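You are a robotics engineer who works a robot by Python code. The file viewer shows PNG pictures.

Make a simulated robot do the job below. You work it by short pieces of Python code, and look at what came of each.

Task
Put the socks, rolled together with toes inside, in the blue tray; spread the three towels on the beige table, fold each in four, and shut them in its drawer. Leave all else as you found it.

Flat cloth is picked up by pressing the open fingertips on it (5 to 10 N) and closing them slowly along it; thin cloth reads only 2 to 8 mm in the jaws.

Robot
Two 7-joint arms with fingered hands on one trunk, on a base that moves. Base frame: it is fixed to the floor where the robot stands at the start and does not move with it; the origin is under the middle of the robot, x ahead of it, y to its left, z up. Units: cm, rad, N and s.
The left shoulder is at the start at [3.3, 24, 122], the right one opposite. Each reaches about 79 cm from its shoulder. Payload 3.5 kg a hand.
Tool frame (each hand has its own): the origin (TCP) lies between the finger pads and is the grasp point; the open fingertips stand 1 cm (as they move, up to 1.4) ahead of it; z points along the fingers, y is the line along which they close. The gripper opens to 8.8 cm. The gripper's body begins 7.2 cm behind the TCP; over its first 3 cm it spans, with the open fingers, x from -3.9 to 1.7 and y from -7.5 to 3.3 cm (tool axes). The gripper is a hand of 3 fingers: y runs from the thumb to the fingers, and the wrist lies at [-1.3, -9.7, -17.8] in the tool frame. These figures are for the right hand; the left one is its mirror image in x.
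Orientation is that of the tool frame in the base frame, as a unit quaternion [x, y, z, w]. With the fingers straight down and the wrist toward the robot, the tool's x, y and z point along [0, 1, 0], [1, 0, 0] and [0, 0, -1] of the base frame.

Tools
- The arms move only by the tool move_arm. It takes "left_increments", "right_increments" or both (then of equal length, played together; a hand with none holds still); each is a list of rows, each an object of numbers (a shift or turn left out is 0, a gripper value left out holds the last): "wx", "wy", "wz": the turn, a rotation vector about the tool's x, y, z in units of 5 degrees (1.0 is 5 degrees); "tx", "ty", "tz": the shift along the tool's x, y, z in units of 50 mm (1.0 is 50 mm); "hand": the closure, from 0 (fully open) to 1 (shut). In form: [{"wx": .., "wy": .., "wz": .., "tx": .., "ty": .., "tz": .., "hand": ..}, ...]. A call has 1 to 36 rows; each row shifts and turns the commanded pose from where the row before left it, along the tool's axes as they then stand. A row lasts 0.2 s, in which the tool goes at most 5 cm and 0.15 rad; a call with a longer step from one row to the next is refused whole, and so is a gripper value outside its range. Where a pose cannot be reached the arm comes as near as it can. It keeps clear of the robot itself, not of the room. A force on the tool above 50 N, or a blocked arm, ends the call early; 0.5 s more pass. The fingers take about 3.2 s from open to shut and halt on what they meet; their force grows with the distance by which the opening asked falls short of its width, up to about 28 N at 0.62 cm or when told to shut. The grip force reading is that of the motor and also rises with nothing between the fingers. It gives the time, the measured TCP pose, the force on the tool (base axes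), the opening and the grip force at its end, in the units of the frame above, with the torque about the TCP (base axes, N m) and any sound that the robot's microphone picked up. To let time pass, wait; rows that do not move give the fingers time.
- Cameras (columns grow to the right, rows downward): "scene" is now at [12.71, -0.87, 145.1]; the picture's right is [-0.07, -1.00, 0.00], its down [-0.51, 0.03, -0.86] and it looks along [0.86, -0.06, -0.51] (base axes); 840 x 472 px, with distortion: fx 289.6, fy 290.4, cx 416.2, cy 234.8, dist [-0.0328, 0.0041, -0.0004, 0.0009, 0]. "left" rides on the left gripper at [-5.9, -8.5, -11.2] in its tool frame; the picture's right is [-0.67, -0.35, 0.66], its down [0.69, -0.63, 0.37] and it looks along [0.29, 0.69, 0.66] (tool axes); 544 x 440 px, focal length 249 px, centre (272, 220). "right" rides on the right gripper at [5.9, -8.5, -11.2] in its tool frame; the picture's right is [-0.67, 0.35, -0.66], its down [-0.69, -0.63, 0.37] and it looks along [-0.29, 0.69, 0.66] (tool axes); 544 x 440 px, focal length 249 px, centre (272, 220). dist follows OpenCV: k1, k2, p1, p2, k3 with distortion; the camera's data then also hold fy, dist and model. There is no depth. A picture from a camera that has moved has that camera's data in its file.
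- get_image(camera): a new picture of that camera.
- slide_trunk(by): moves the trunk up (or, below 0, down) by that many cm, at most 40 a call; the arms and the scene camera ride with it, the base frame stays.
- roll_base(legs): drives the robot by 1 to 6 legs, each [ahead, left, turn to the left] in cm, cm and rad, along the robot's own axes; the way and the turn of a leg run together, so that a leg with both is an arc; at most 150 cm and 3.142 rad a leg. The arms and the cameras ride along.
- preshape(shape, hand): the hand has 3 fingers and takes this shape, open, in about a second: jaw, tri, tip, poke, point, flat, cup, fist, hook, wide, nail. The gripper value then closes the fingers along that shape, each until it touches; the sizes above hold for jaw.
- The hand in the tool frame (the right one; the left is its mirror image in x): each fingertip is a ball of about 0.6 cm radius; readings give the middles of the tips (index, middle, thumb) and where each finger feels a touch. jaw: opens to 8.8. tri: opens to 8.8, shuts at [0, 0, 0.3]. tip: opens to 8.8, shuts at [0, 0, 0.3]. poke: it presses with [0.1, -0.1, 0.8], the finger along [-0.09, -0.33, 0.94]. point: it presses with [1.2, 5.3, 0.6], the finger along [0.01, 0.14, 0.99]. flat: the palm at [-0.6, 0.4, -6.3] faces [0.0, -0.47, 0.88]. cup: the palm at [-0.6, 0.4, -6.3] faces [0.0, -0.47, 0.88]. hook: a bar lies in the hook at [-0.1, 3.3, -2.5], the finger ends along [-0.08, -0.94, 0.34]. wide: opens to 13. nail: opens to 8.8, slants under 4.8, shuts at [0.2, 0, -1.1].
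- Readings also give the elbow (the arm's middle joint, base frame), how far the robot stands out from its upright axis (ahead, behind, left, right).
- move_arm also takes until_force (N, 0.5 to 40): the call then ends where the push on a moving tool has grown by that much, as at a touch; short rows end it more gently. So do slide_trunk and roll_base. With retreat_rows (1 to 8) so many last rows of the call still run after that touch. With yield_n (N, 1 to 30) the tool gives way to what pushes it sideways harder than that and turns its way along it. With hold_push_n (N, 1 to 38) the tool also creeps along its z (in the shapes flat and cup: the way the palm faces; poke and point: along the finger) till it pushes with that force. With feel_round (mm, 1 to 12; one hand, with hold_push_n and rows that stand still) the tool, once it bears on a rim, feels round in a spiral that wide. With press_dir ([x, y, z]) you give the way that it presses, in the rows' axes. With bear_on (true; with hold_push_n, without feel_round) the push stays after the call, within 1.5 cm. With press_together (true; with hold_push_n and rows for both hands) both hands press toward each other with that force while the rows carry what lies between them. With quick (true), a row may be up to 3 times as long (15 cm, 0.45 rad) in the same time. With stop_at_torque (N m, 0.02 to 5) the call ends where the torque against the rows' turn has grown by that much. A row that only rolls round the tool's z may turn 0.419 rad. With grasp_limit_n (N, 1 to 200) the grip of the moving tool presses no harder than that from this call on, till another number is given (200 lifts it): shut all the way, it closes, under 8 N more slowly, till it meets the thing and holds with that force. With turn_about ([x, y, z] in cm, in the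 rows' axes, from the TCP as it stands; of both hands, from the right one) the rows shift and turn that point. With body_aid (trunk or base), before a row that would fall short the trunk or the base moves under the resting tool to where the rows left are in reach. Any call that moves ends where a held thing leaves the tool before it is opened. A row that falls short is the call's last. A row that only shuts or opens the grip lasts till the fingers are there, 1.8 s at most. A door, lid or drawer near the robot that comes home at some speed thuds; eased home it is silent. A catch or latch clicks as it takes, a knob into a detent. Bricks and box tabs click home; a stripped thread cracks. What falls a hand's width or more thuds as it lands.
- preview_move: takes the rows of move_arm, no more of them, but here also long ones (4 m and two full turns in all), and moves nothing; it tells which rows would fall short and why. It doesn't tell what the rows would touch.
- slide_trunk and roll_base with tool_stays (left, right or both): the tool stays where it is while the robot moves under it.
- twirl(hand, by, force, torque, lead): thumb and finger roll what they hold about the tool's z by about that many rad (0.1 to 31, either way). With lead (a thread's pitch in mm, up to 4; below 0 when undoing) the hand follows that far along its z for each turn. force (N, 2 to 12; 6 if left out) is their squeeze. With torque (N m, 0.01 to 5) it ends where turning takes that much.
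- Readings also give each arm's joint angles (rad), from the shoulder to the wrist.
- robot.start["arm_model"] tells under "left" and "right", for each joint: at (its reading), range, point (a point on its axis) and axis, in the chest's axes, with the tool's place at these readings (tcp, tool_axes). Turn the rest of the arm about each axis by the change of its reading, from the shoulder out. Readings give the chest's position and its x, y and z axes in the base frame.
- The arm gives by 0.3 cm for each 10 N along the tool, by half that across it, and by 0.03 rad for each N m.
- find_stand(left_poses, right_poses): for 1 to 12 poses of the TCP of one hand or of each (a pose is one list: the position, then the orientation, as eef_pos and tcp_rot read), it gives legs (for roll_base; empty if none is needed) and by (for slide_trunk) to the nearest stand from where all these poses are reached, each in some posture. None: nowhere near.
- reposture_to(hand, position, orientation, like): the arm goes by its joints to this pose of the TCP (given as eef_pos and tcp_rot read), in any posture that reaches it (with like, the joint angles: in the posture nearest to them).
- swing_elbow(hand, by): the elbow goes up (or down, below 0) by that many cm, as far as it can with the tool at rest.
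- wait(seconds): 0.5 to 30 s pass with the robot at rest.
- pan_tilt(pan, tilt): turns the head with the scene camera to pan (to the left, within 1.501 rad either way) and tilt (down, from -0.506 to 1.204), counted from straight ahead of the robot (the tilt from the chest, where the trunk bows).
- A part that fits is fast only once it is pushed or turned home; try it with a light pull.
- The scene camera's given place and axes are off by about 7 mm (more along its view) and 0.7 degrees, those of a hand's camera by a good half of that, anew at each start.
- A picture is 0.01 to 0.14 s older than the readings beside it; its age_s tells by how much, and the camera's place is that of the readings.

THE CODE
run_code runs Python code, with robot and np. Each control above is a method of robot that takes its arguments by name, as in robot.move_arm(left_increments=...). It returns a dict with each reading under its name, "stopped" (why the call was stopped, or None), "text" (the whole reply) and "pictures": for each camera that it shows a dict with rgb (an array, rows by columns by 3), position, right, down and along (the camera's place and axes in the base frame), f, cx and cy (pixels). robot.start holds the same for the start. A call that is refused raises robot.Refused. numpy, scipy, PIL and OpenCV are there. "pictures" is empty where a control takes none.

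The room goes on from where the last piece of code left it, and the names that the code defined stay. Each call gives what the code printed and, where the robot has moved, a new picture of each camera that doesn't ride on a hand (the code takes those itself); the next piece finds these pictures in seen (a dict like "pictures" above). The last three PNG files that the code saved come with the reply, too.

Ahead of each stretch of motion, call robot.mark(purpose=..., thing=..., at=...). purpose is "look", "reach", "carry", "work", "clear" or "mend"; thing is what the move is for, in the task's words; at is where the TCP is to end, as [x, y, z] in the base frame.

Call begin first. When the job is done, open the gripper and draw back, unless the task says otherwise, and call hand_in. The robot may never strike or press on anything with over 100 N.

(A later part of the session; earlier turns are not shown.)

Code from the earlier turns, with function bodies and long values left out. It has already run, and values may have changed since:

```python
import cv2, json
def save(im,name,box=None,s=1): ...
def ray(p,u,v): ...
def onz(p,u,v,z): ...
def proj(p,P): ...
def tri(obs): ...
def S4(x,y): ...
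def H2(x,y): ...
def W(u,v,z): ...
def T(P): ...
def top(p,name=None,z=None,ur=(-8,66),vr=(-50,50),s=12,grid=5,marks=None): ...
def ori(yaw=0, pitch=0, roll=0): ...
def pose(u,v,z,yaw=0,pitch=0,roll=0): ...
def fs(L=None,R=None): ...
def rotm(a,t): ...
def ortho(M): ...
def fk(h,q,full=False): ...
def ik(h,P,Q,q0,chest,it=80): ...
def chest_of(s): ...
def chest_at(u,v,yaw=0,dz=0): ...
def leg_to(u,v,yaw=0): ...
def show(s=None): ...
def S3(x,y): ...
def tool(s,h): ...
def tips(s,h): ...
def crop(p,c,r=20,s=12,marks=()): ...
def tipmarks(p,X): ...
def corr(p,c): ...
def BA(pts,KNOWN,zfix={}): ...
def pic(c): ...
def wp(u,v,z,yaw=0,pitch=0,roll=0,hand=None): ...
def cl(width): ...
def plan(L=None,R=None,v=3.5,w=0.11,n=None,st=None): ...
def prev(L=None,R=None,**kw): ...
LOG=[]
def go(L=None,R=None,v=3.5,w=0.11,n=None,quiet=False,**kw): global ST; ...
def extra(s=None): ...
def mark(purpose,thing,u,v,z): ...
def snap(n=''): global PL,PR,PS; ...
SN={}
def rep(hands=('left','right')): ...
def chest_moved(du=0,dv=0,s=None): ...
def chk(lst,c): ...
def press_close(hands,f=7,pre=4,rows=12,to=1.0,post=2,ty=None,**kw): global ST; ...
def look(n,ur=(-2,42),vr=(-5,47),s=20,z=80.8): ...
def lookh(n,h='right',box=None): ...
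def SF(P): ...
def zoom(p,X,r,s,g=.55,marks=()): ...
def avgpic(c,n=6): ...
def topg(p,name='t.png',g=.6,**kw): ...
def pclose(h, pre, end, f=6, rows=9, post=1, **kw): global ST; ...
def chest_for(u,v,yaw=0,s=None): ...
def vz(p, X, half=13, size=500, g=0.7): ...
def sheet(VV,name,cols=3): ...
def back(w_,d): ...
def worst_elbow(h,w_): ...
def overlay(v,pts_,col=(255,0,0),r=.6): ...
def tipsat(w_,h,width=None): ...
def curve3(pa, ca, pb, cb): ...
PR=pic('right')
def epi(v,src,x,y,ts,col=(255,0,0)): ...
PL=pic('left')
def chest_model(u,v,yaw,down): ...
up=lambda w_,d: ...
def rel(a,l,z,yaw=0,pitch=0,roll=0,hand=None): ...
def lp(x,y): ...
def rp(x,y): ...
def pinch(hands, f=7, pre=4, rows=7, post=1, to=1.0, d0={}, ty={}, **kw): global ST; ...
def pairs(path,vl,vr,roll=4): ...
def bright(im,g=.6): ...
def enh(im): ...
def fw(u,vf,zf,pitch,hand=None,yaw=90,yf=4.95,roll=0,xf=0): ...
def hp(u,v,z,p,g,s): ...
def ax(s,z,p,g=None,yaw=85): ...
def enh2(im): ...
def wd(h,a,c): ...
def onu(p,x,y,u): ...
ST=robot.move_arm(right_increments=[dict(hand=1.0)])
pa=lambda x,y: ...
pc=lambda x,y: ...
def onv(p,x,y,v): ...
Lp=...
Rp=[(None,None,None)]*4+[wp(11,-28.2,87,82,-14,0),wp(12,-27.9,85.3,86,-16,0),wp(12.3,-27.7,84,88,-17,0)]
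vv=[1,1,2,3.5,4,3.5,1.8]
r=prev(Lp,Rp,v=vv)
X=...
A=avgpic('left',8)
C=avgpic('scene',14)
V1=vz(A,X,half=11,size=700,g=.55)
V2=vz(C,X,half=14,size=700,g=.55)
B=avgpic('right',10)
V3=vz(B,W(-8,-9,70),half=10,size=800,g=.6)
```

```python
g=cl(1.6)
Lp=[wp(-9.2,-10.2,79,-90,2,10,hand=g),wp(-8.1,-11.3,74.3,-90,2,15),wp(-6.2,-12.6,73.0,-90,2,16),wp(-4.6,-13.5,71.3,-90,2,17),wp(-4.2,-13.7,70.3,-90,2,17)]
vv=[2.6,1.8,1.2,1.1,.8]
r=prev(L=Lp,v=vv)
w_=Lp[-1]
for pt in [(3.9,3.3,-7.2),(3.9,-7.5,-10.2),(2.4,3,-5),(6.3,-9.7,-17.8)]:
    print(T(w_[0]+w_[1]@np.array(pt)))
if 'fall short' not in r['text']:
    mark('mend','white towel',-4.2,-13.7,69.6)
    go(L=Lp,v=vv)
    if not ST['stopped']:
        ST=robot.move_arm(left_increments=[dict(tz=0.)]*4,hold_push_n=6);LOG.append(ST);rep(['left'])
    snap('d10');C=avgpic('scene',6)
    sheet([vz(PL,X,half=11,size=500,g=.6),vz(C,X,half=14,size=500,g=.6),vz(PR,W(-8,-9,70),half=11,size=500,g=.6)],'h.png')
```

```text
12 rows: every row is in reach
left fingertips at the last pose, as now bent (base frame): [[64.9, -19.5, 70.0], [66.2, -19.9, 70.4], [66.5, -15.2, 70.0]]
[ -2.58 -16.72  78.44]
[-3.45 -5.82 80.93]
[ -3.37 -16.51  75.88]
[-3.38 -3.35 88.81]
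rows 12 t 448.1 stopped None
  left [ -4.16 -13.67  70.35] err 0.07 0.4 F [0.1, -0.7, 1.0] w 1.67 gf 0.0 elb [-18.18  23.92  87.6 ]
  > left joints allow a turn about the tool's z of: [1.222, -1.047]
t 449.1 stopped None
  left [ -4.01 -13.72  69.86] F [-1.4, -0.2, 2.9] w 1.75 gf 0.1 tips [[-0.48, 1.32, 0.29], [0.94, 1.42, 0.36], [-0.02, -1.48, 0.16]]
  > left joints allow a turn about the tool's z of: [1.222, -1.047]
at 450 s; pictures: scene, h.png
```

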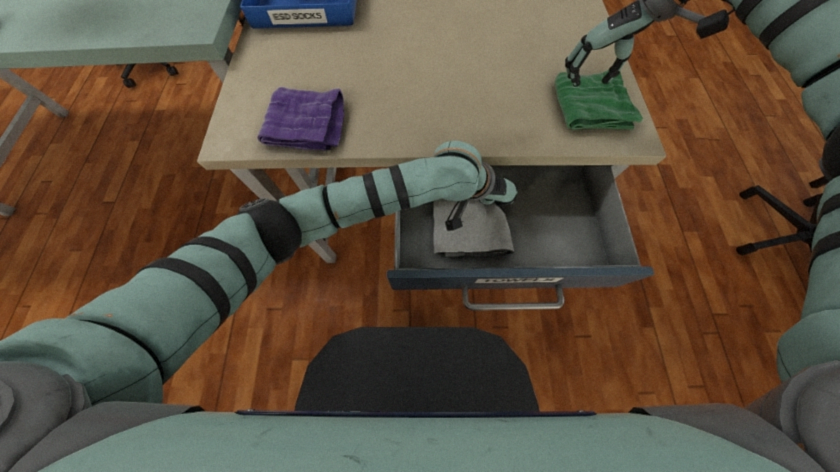

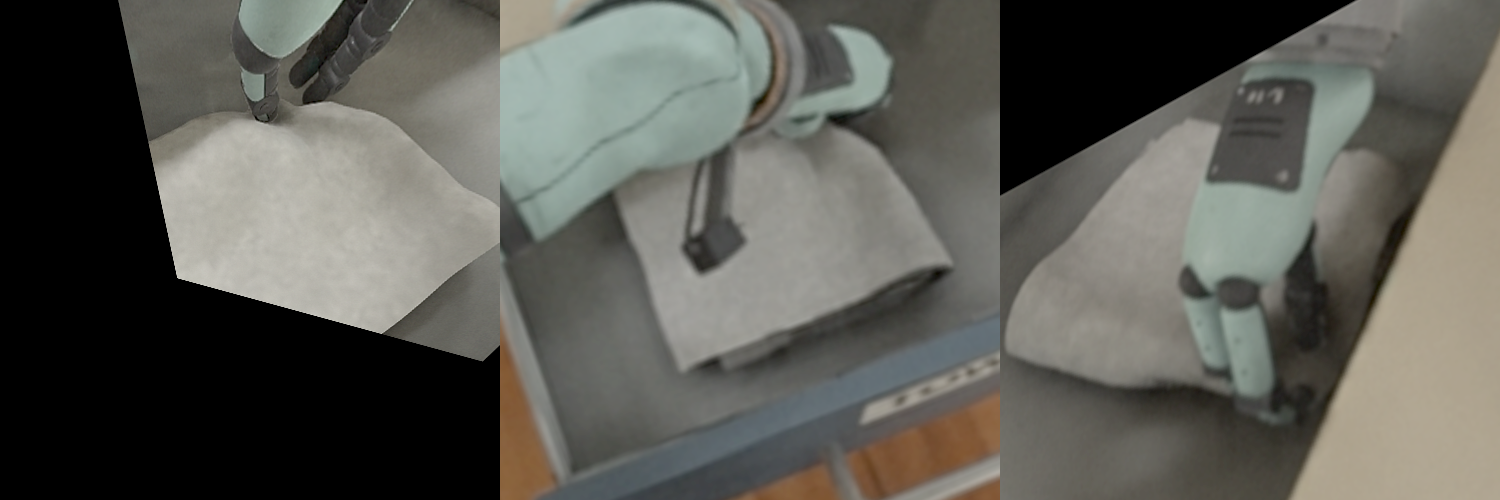

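```python
Lp=[wp(-5,-13.4,73.5,-90,2,15),wp(-8.5,-10,81,-90,2,7,hand=cl(3)),wp(-9,-3,87,-89,3,0,hand=cl(3.4))]
vv=[1.8,3,3.5]
r=prev(L=Lp,v=vv)
if 'fall short' not in r['text']:
    mark('clear','white towel',-9,-3,87)
    go(L=Lp,v=vv)
    A=avgpic('left',6);C=avgpic('scene',12);B=avgpic('right',6)
    V1=vz(A,X,half=11,size=700,g=.55);V2=vz(C,X,half=14,size=700,g=.55);V3=vz(B,W(-8,-9,70),half=11,size=700,g=.55)
    sheet([V1,V2,V3],'h.png',cols=2)
    save(np.hstack([bright(top(A,z=69.5,ur=(-21,1),vr=(-19,5),s=28,grid=2),.55),bright(top(C,z=69.5,ur=(-21,1),vr=(-19,5),s=28,grid=2),.55)]),'t.png')
```

```text
8 rows: every row is in reach
left fingertips at the last pose, as now bent (base frame): [[63.2, -7.0, 86.7], [64.5, -7.4, 86.7], [64.3, -4.5, 86.6]]
rows 8 t 451.8 stopped None
  left [-8.93 -3.06 87.03] err 0.1 0.2 F [-1.4, -2.6, -2.5] w 3.38 gf 0.0 elb [-14.1   34.13  95.3 ]
  > left joints allow a turn about the tool's z of: [1.745, -1.745]
at 452 s; pictures: scene, h.png, t.png
```

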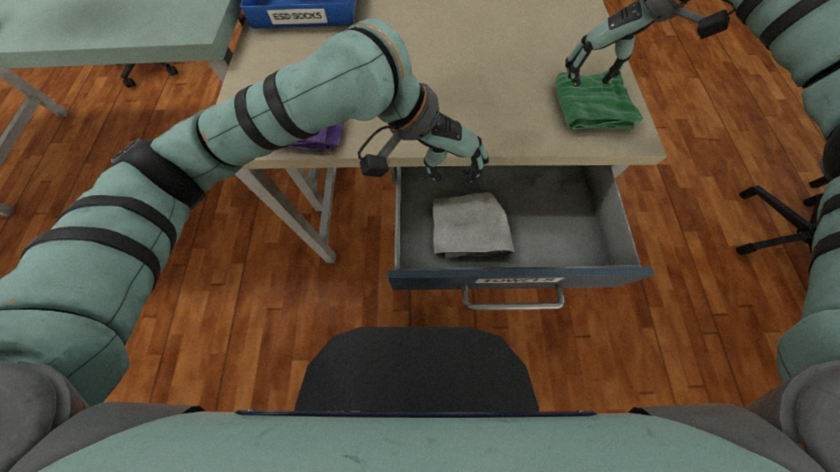

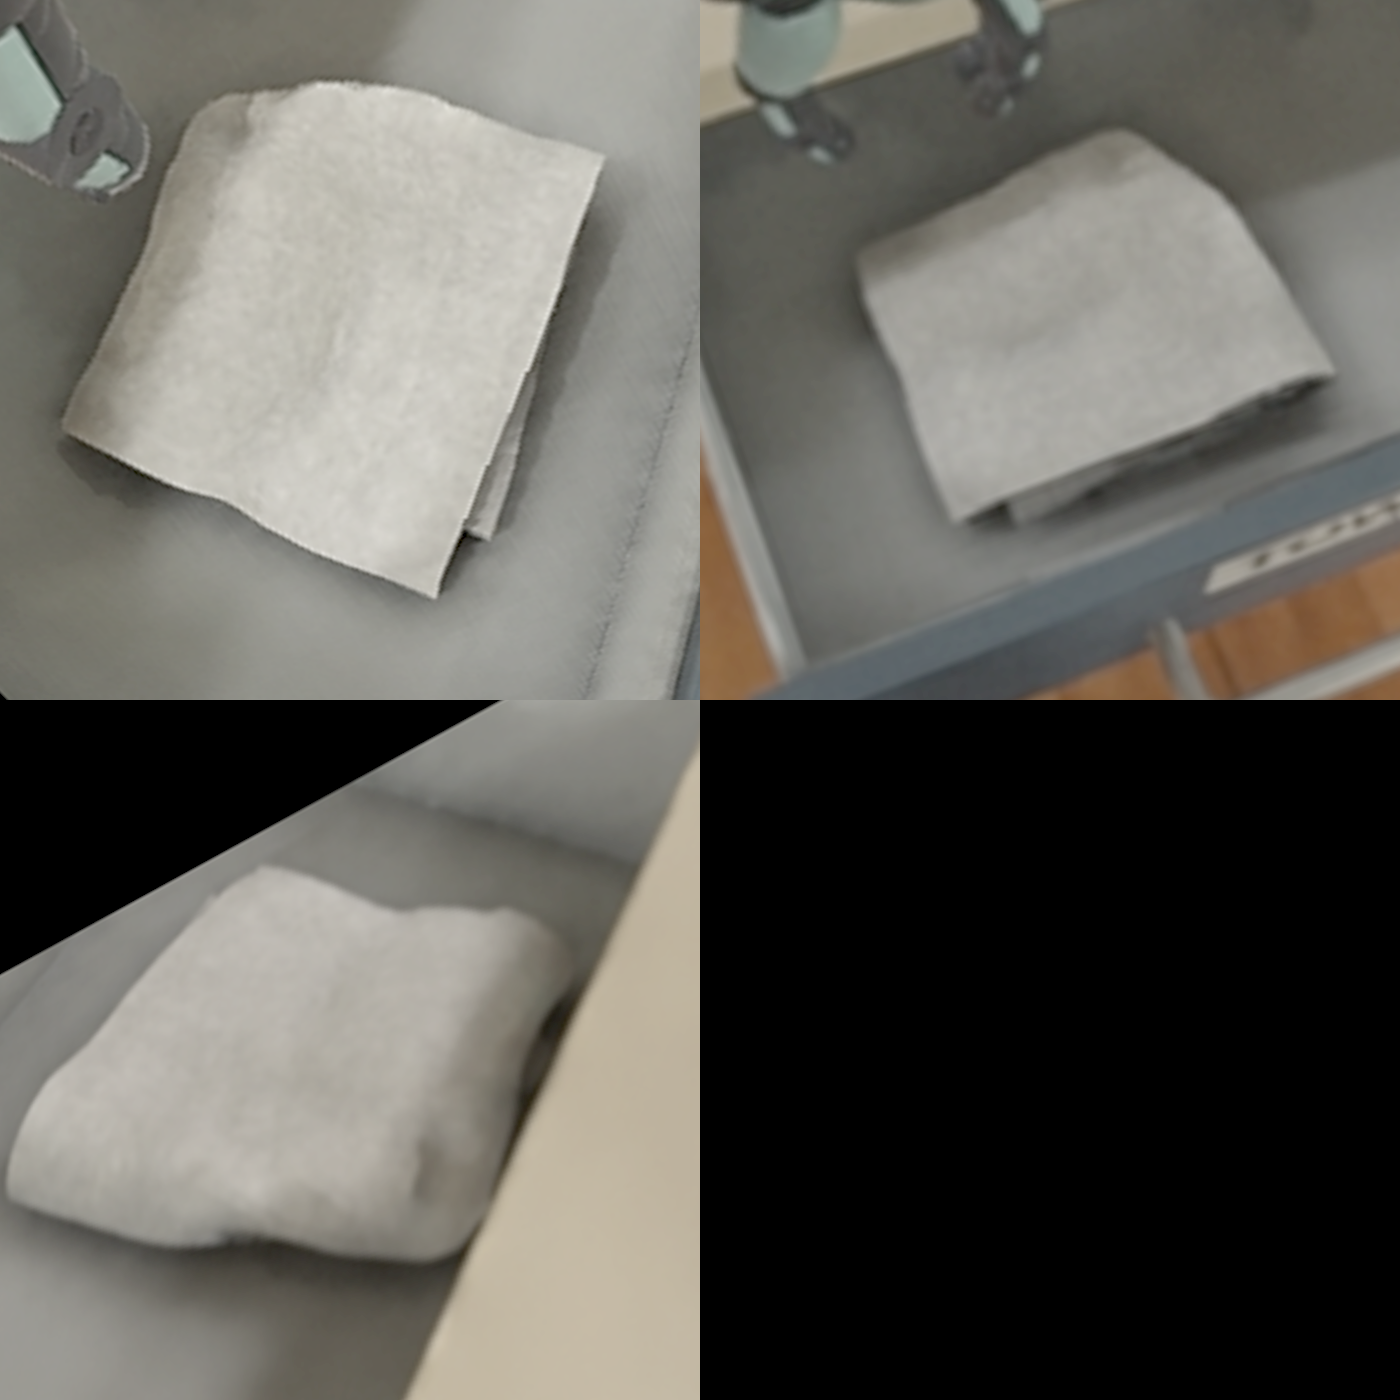

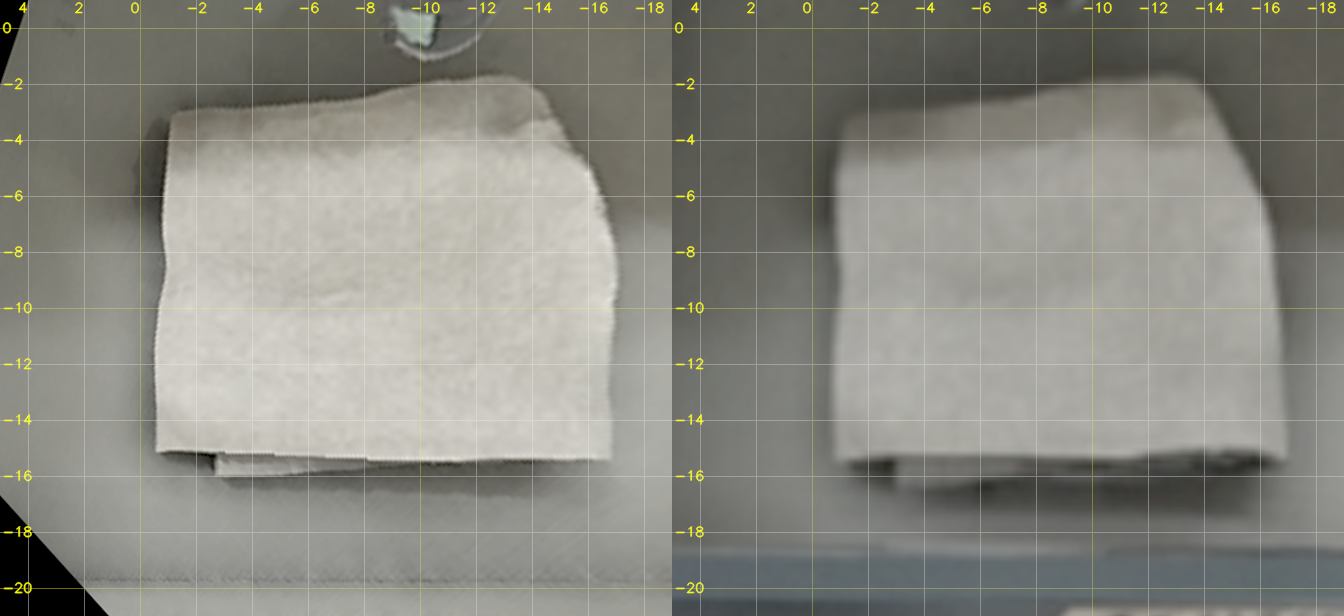

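```python
Lp=[wp(-9.3,-3.9,77,-90,7,0),wp(-9.3,-4.0,70.6,-90,9,0),wp(-9.3,-4.0,69.9,-90,9,0)]
vv=[3.3,2.2,1]
r=prev(L=Lp,v=vv)
if 'fall short' not in r['text']:
    mark('mend','white towel',-9.3,-4,69.9)
    go(L=Lp,v=vv)
    A=avgpic('left',4);C=avgpic('scene',6)
    tl=[T(x) for x in tips(ST,'left')];print(tl)
    sheet([vz(A,W(-10,-4,69),half=8,size=700,g=.6),vz(C,W(-10,-4,72),half=14,size=700,g=.6)],'h.png',cols=2)
    save(bright(top(A,z=68.3,ur=(-19,0),vr=(-14,4),s=32,grid=2,marks=tl),.6),'t.png')
```

```text
7 rows: every row is in reach
left fingertips at the last pose, as now bent (base frame): [[62.3, -8.8, 69.9], [63.7, -9.2, 69.9], [63.9, -4.5, 69.3]]
rows 7 t 453.4 stopped None
  left [-9.37 -4.06 69.79] err 0.14 0.2 F [-1.9, -0.1, -0.2] w 3.38 gf 0.0 elb [-22.15  33.61  84.6 ]
  > left joints allow a turn about the tool's z of: [4.014, -1.396]
[array([-9.9 , -6.33, 69.85]), array([-8.37, -6.37, 69.85]), array([-9.42, -1.69, 69.17])]
at 453 s; pictures: scene, h.png, t.png
```

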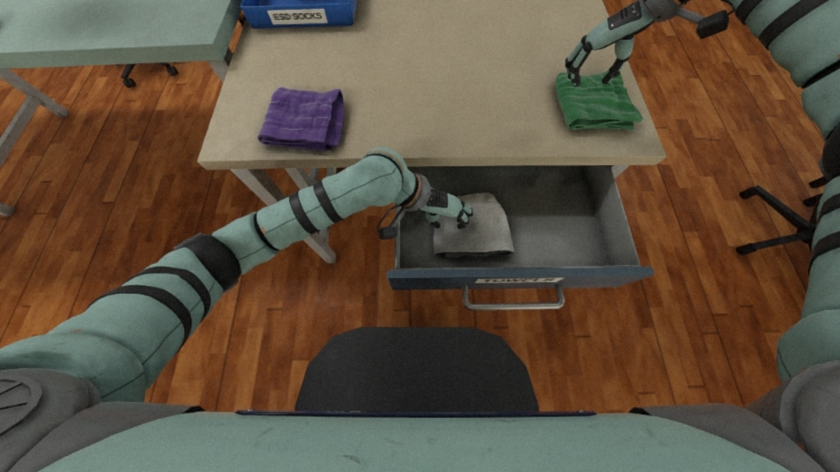

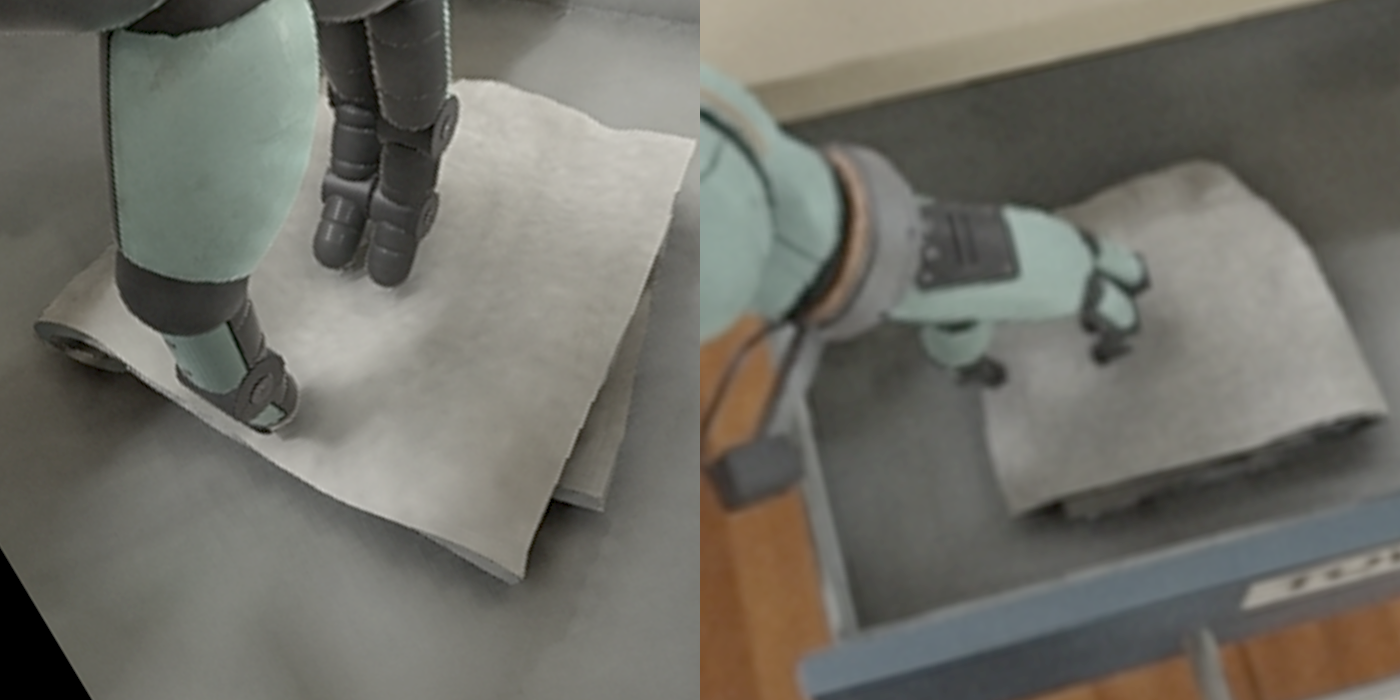

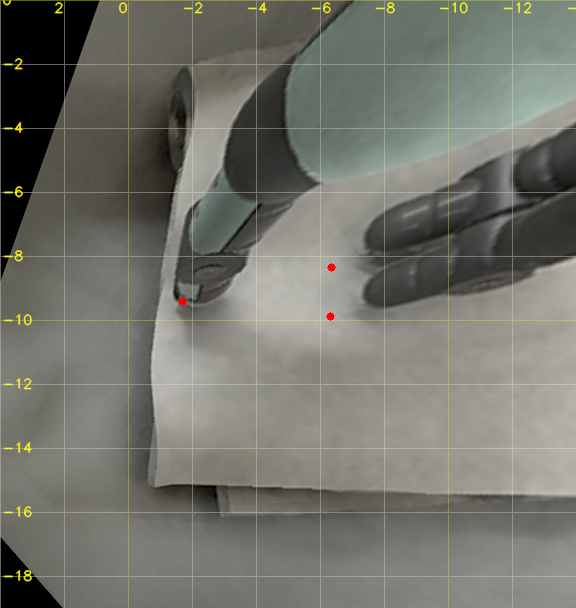

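```python
mark('mend','white towel',-9.3,-6,69)
pinch(['left'],f=7,pre=5,rows=8,d0={'left':(0,.55)},ty={'left':1.3})
print([T(x) for x in tips(ST,'left')])
p0=T(ST['left_eef_pos'])
if ST['left_width']>.3:
    go(L=[wp(-9.3,p0[1]-.6,71.5,-90,8,0),wp(-9.3,p0[1]-2.5,74.3,-90,6,0)],v=[1.3,1.8])
A=avgpic('left',4);C=avgpic('scene',8);B=avgpic('right',4)
sheet([vz(A,W(-10,-7,71),half=9,size=700,g=.6),vz(C,W(-10,-8,71),half=13,size=700,g=.6),vz(B,W(-8,-9,71),half=11,size=700,g=.55)],'h.png',cols=2)
```

```text
t 456.7 stopped None
  left [-9.4 -6.1 68.9] F [-1.8, 2.1, 5.3] w 0.95 gf 27.8 tips [[-0.41, 0.98, 0.34], [1.0, 1.07, 0.21], [0.11, -0.57, -0.03]]
  > left joints allow a turn about the tool's z of: [4.014, -1.396]
[array([-9.81, -7.12, 68.72]), array([-8.4 , -7.19, 68.87]), array([-9.29, -5.53, 68.84])]
rows 4 t 458.1 stopped None
  left [-9.19 -8.57 73.98] err 0.34 0.3 F [-0.7, -1.0, -4.8] w 0.61 gf 28.4 elb [-18.74  29.45  87.  ]
  > left joints allow a turn about the tool's z of: [4.014, -1.571]
at 458 s; pictures: scene, h.png
```

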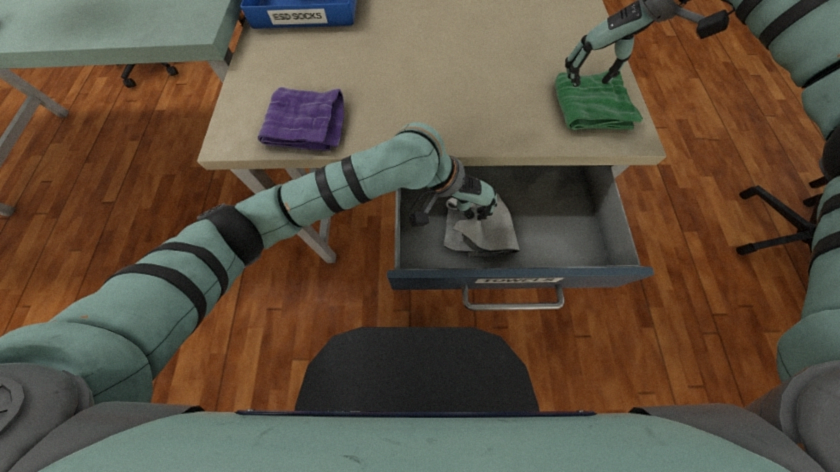

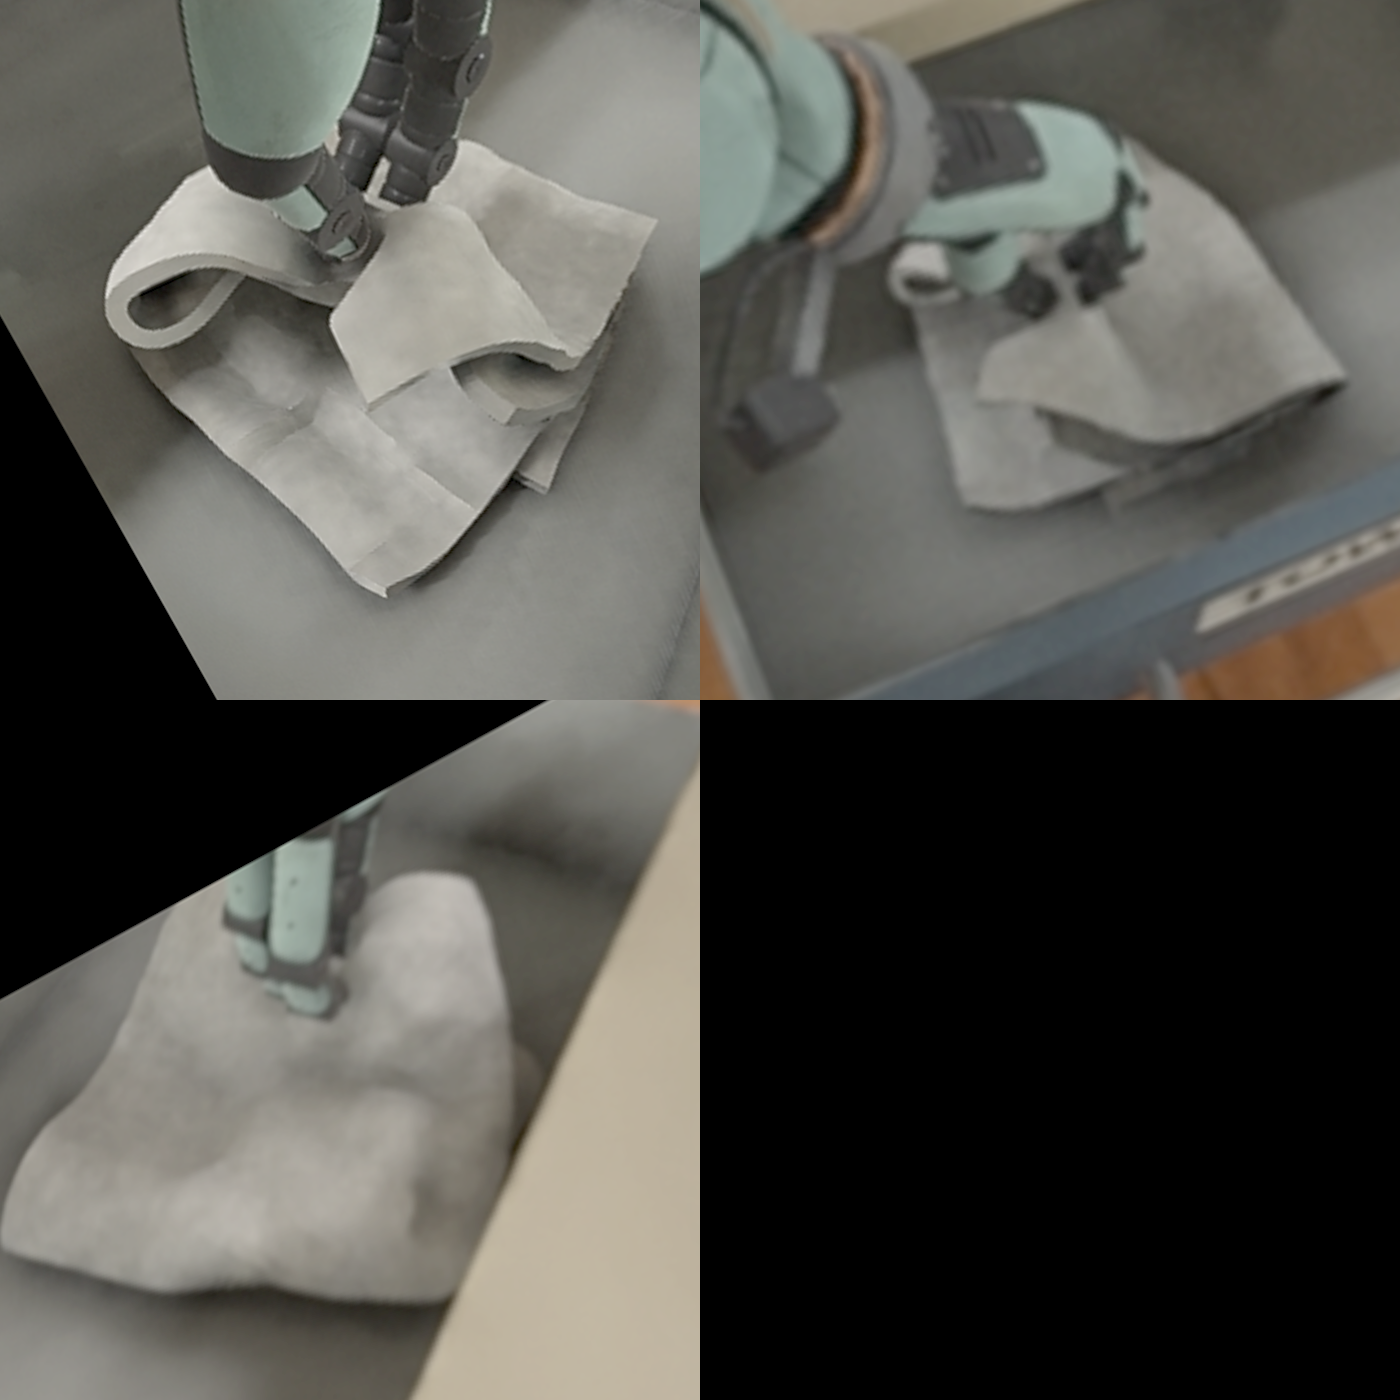

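```python
A=avgpic('left',8);C=avgpic('scene',14)
save(np.hstack([bright(top(A,z=68,ur=(-20,1),vr=(-20,2),s=32,grid=2),.55),bright(top(C,z=68,ur=(-20,1),vr=(-20,2),s=32,grid=2),.5)]),'t.png')
V1=vz(A,W(-14,-7,68.5),half=5,size=700,g=.6);V2=vz(C,W(-14,-9,68.5),half=9,size=700,g=.5)
sheet([V1,V2],'h.png',cols=2)
```

```text
at 458 s; pictures: t.png, h.png
```

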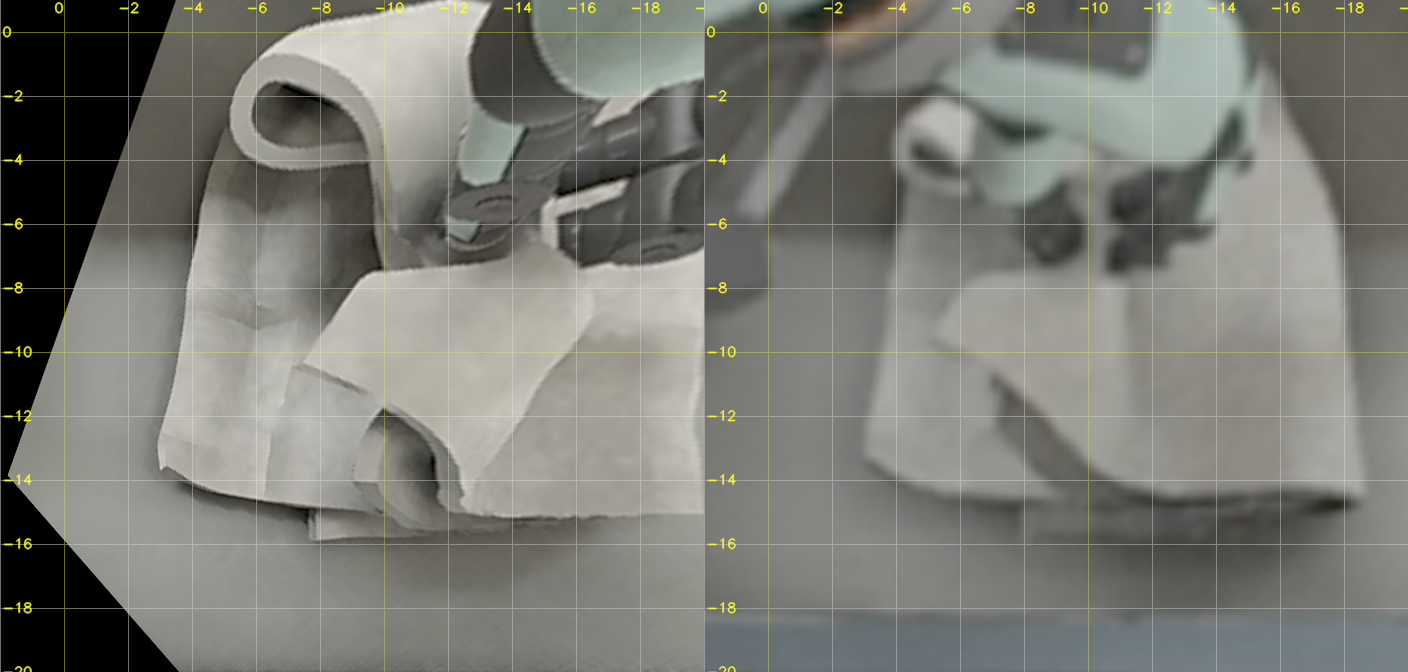

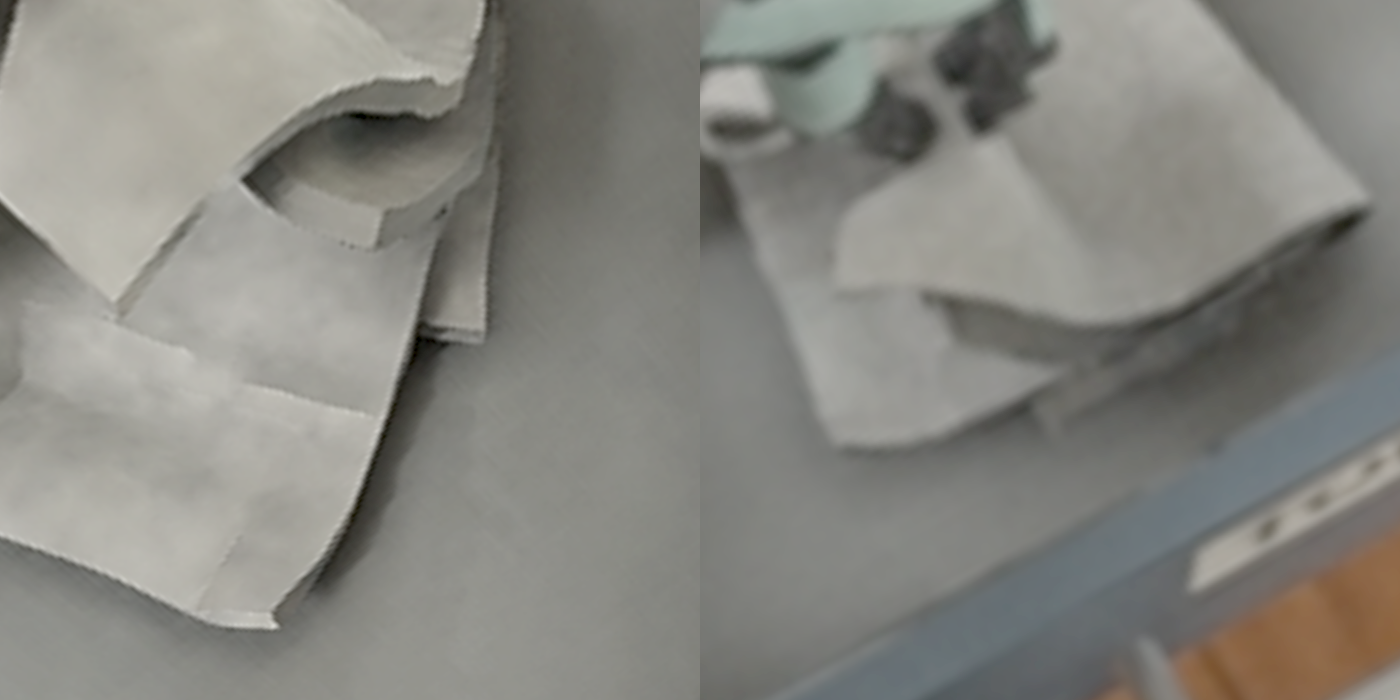

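```python
V1=vz(A,W(-13,-11,70),half=8.5,size=900,g=.6);V2=vz(C,W(-13,-11,70),half=9.5,size=900,g=.5)
sheet([V1,V2],'h.png',cols=2)
# earlier views for comparison
Ao=SN['d9'][1];Bo=SN['d8'][1]
sheet([vz(Ao,W(-15,-7,68),half=7,size=600,g=.45),vz(Bo,W(-15,-6,68),half=6,size=600,g=.45)],'l.png',cols=2)
```

```text
at 458 s; pictures: h.png, l.png
```

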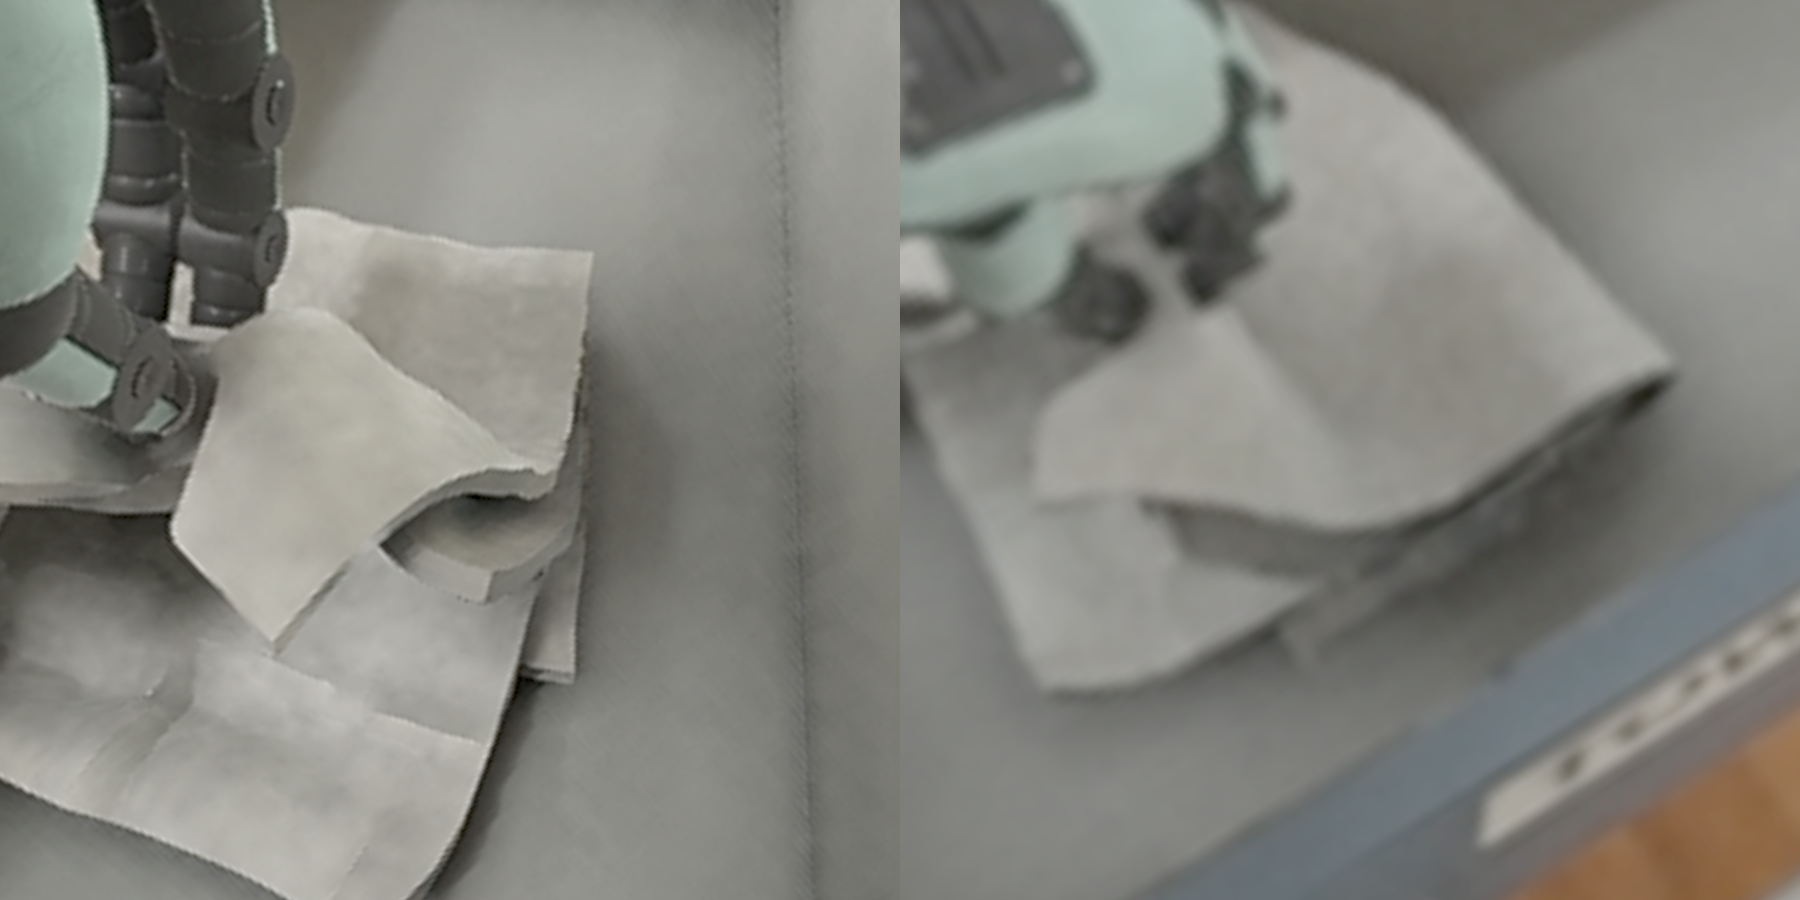

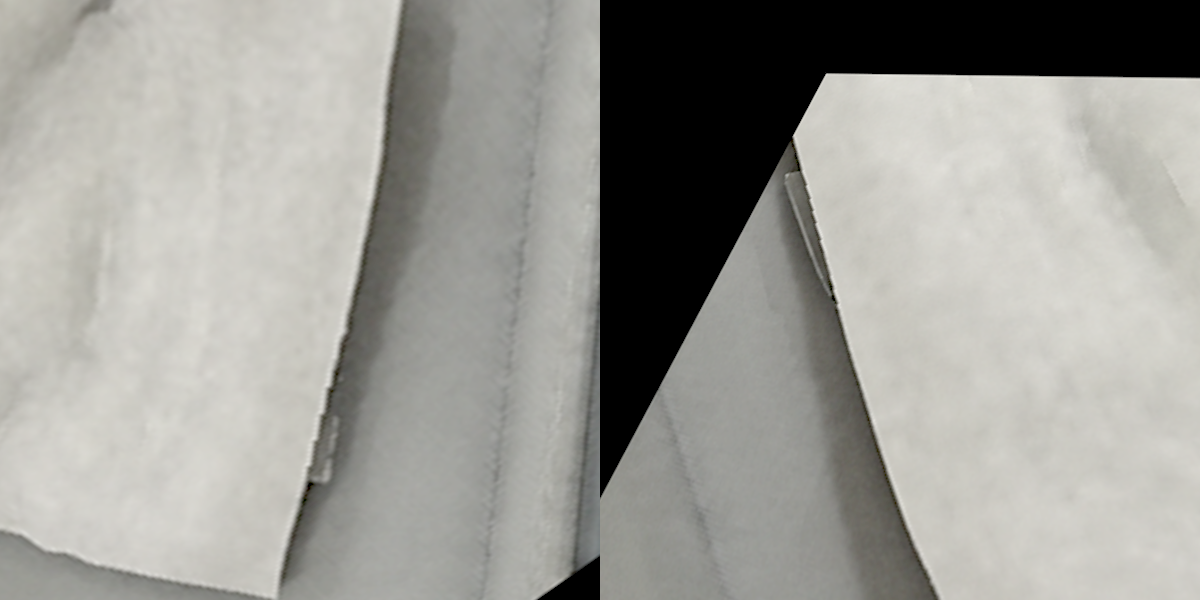

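```python
pts={}
for n_,a,b in [('spine top',(594,253),(772,365)),('L4 corner',(574,681),(405,668)),('L1 corner',(273,645),(135,500)),('L1 kink',(550,490),(480,527)),('L1 ridge',(480,478),(400,525)),('L2 kink',(487,598),(440,575)),('L3 corner',(385,935),(145,692))]:
    P,e=tri([(V1,*a),(V2,*b)]);pts[n_]=P;print(n_,T(P),e)
print(T(onz(V1,574,675,67.7)),T(onz(V2,405,660,67.7)))
print(T(A['position']),T(C['position']))
B=avgpic('right',8)
save(np.hstack([bright(top(B,z=68.5,ur=(-20,1),vr=(-22,0),s=32,grid=2),.55),bright(top(C,z=68.5,ur=(-20,1),vr=(-22,0),s=32,grid=2),.5)]),'t.png')
Cp=avgpic('scene',24)
im=Cp['rgb'][225:265,436:526].astype(float);im=np.clip((im-im.min())/(np.percentile(im,97)-im.min()),0,1)**.7*255
save(cv2.resize(im.astype(np.uint8),None,fx=15,fy=15,interpolation=cv2.INTER_LANCZOS4),'s.png')
```

```text
spine top [-15.08 -17.98  69.57] [array([-1.1, -0.9]), array([0.4, 1.5])]
L4 corner [-15.89  -7.93  67.7 ] [array([-1.3, -2. ]), array([-0.3,  2. ])]
L1 corner [-12.11  -4.3   74.07] [array([-7.3, -5.1]), array([1.5, 5.2])]
L1 kink [-14.9  -10.5   69.95] [array([-4. , -3.8]), array([0.4, 4.8])]
L1 ridge [-14.12  -8.97  71.57] [array([13.9, 11.2]), array([ -2.7, -14.1])]
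L2 kink [-14.03 -10.06  66.47] [array([2.5, 2.7]), array([-0.1, -3.5])]
L3 corner [-13.54  -2.93  68.4 ] [array([-2. , -6.3]), array([-1.8,  4. ])]
[-15.9   -8.01  67.7 ] [-15.7   -8.05  67.7 ]
[-15.32   1.1   84.35] [-33.21   2.49 124.92]
at 458 s; pictures: t.png, s.png
```

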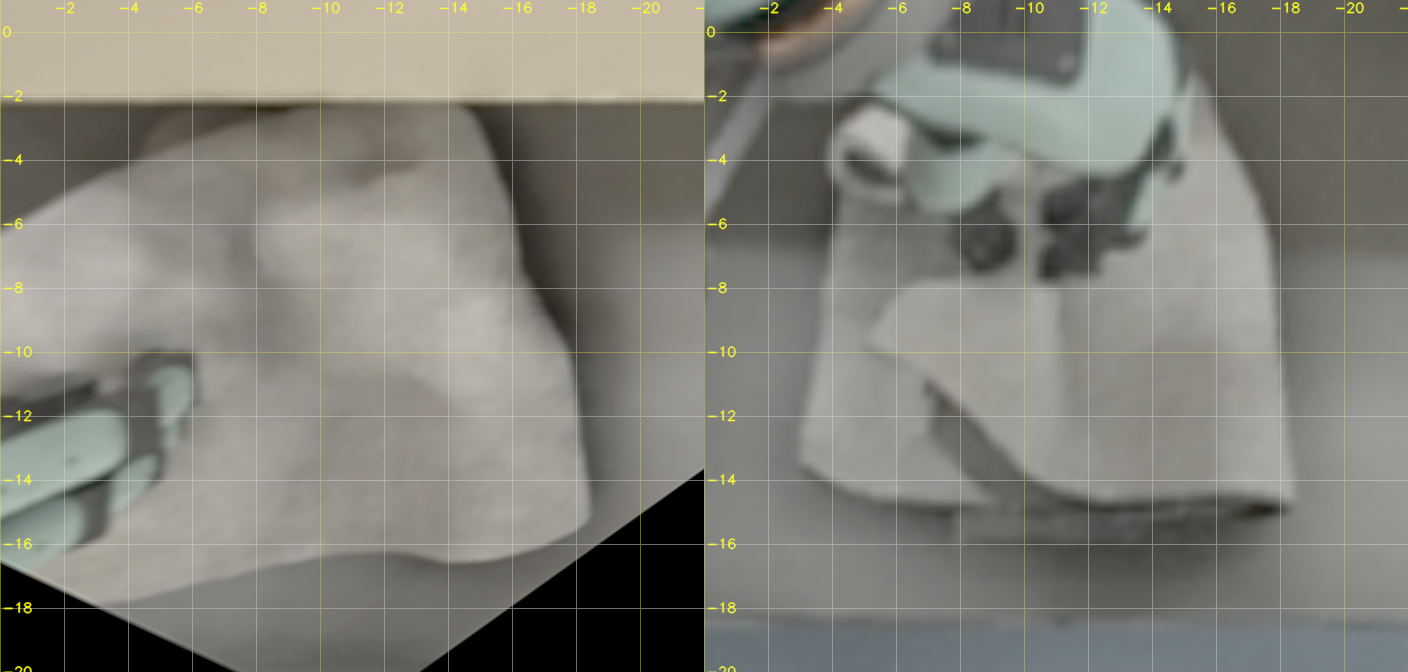

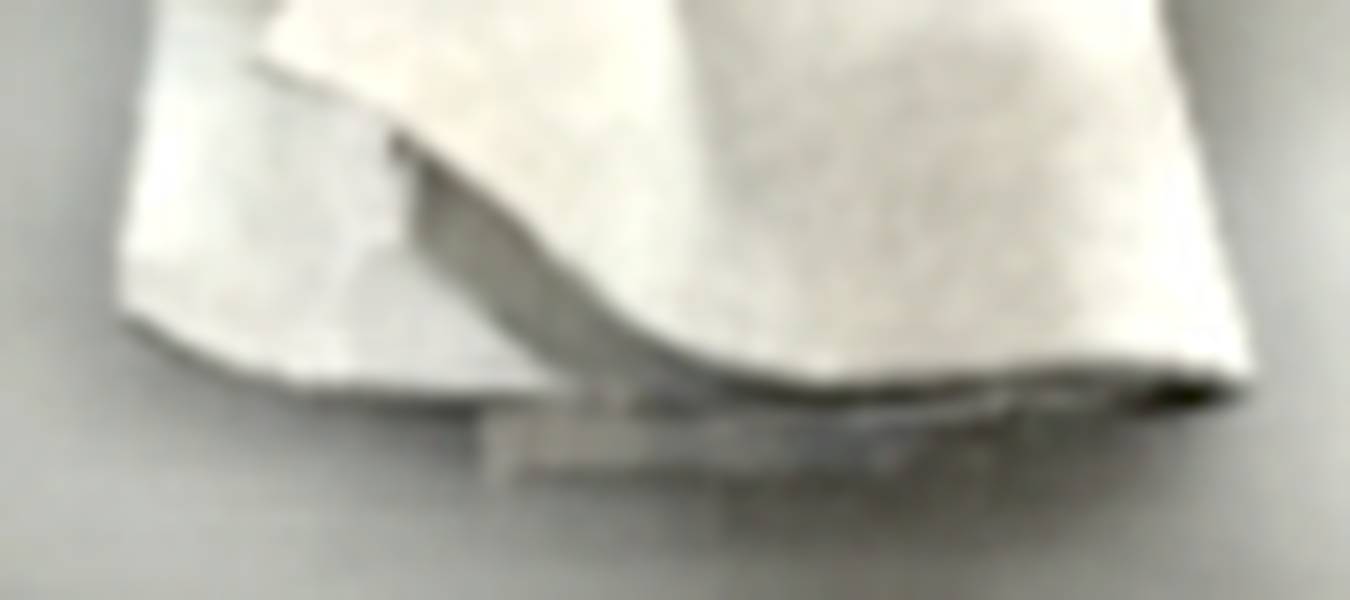

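```python
Lp=[wp(-9.4,-10.3,79.5,-90,5,0),wp(-9.5,-9.3,84.3,-90,4,0),wp(-9.6,-7.3,87.6,-90,4,0)]
vv=[2,2,1.6]
r=prev(L=Lp,v=vv)
if 'fall short' not in r['text']:
    mark('mend','white towel',-9.6,-7.3,87.6)
    go(L=Lp,v=vv)
    A=avgpic('left',6);C=avgpic('scene',12);B=avgpic('right',6)
    sheet([vz(A,W(-10,-7,74),half=10,size=700,g=.6),vz(C,W(-10,-7,76),half=14,size=700,g=.6),vz(B,W(-9,-7,74),half=12,size=700,g=.55)],'h.png',cols=2)
```

```text
8 rows: every row is in reach
left fingertips at the last pose, as now bent (base frame): [[61.4, -10.6, 87.4], [62.8, -11.1, 87.4], [62.4, -9.3, 87.4]]
rows 8 t 460.1 stopped None
  left [-9.62 -7.31 87.61] err 0.02 0.3 F [-0.8, -1.0, -2.1] w 0.34 gf 27.9 elb [-13.66  30.21  94.7 ]
  > left joints allow a turn about the tool's z of: [1.745, -1.745]
at 461 s; pictures: scene, h.png
```

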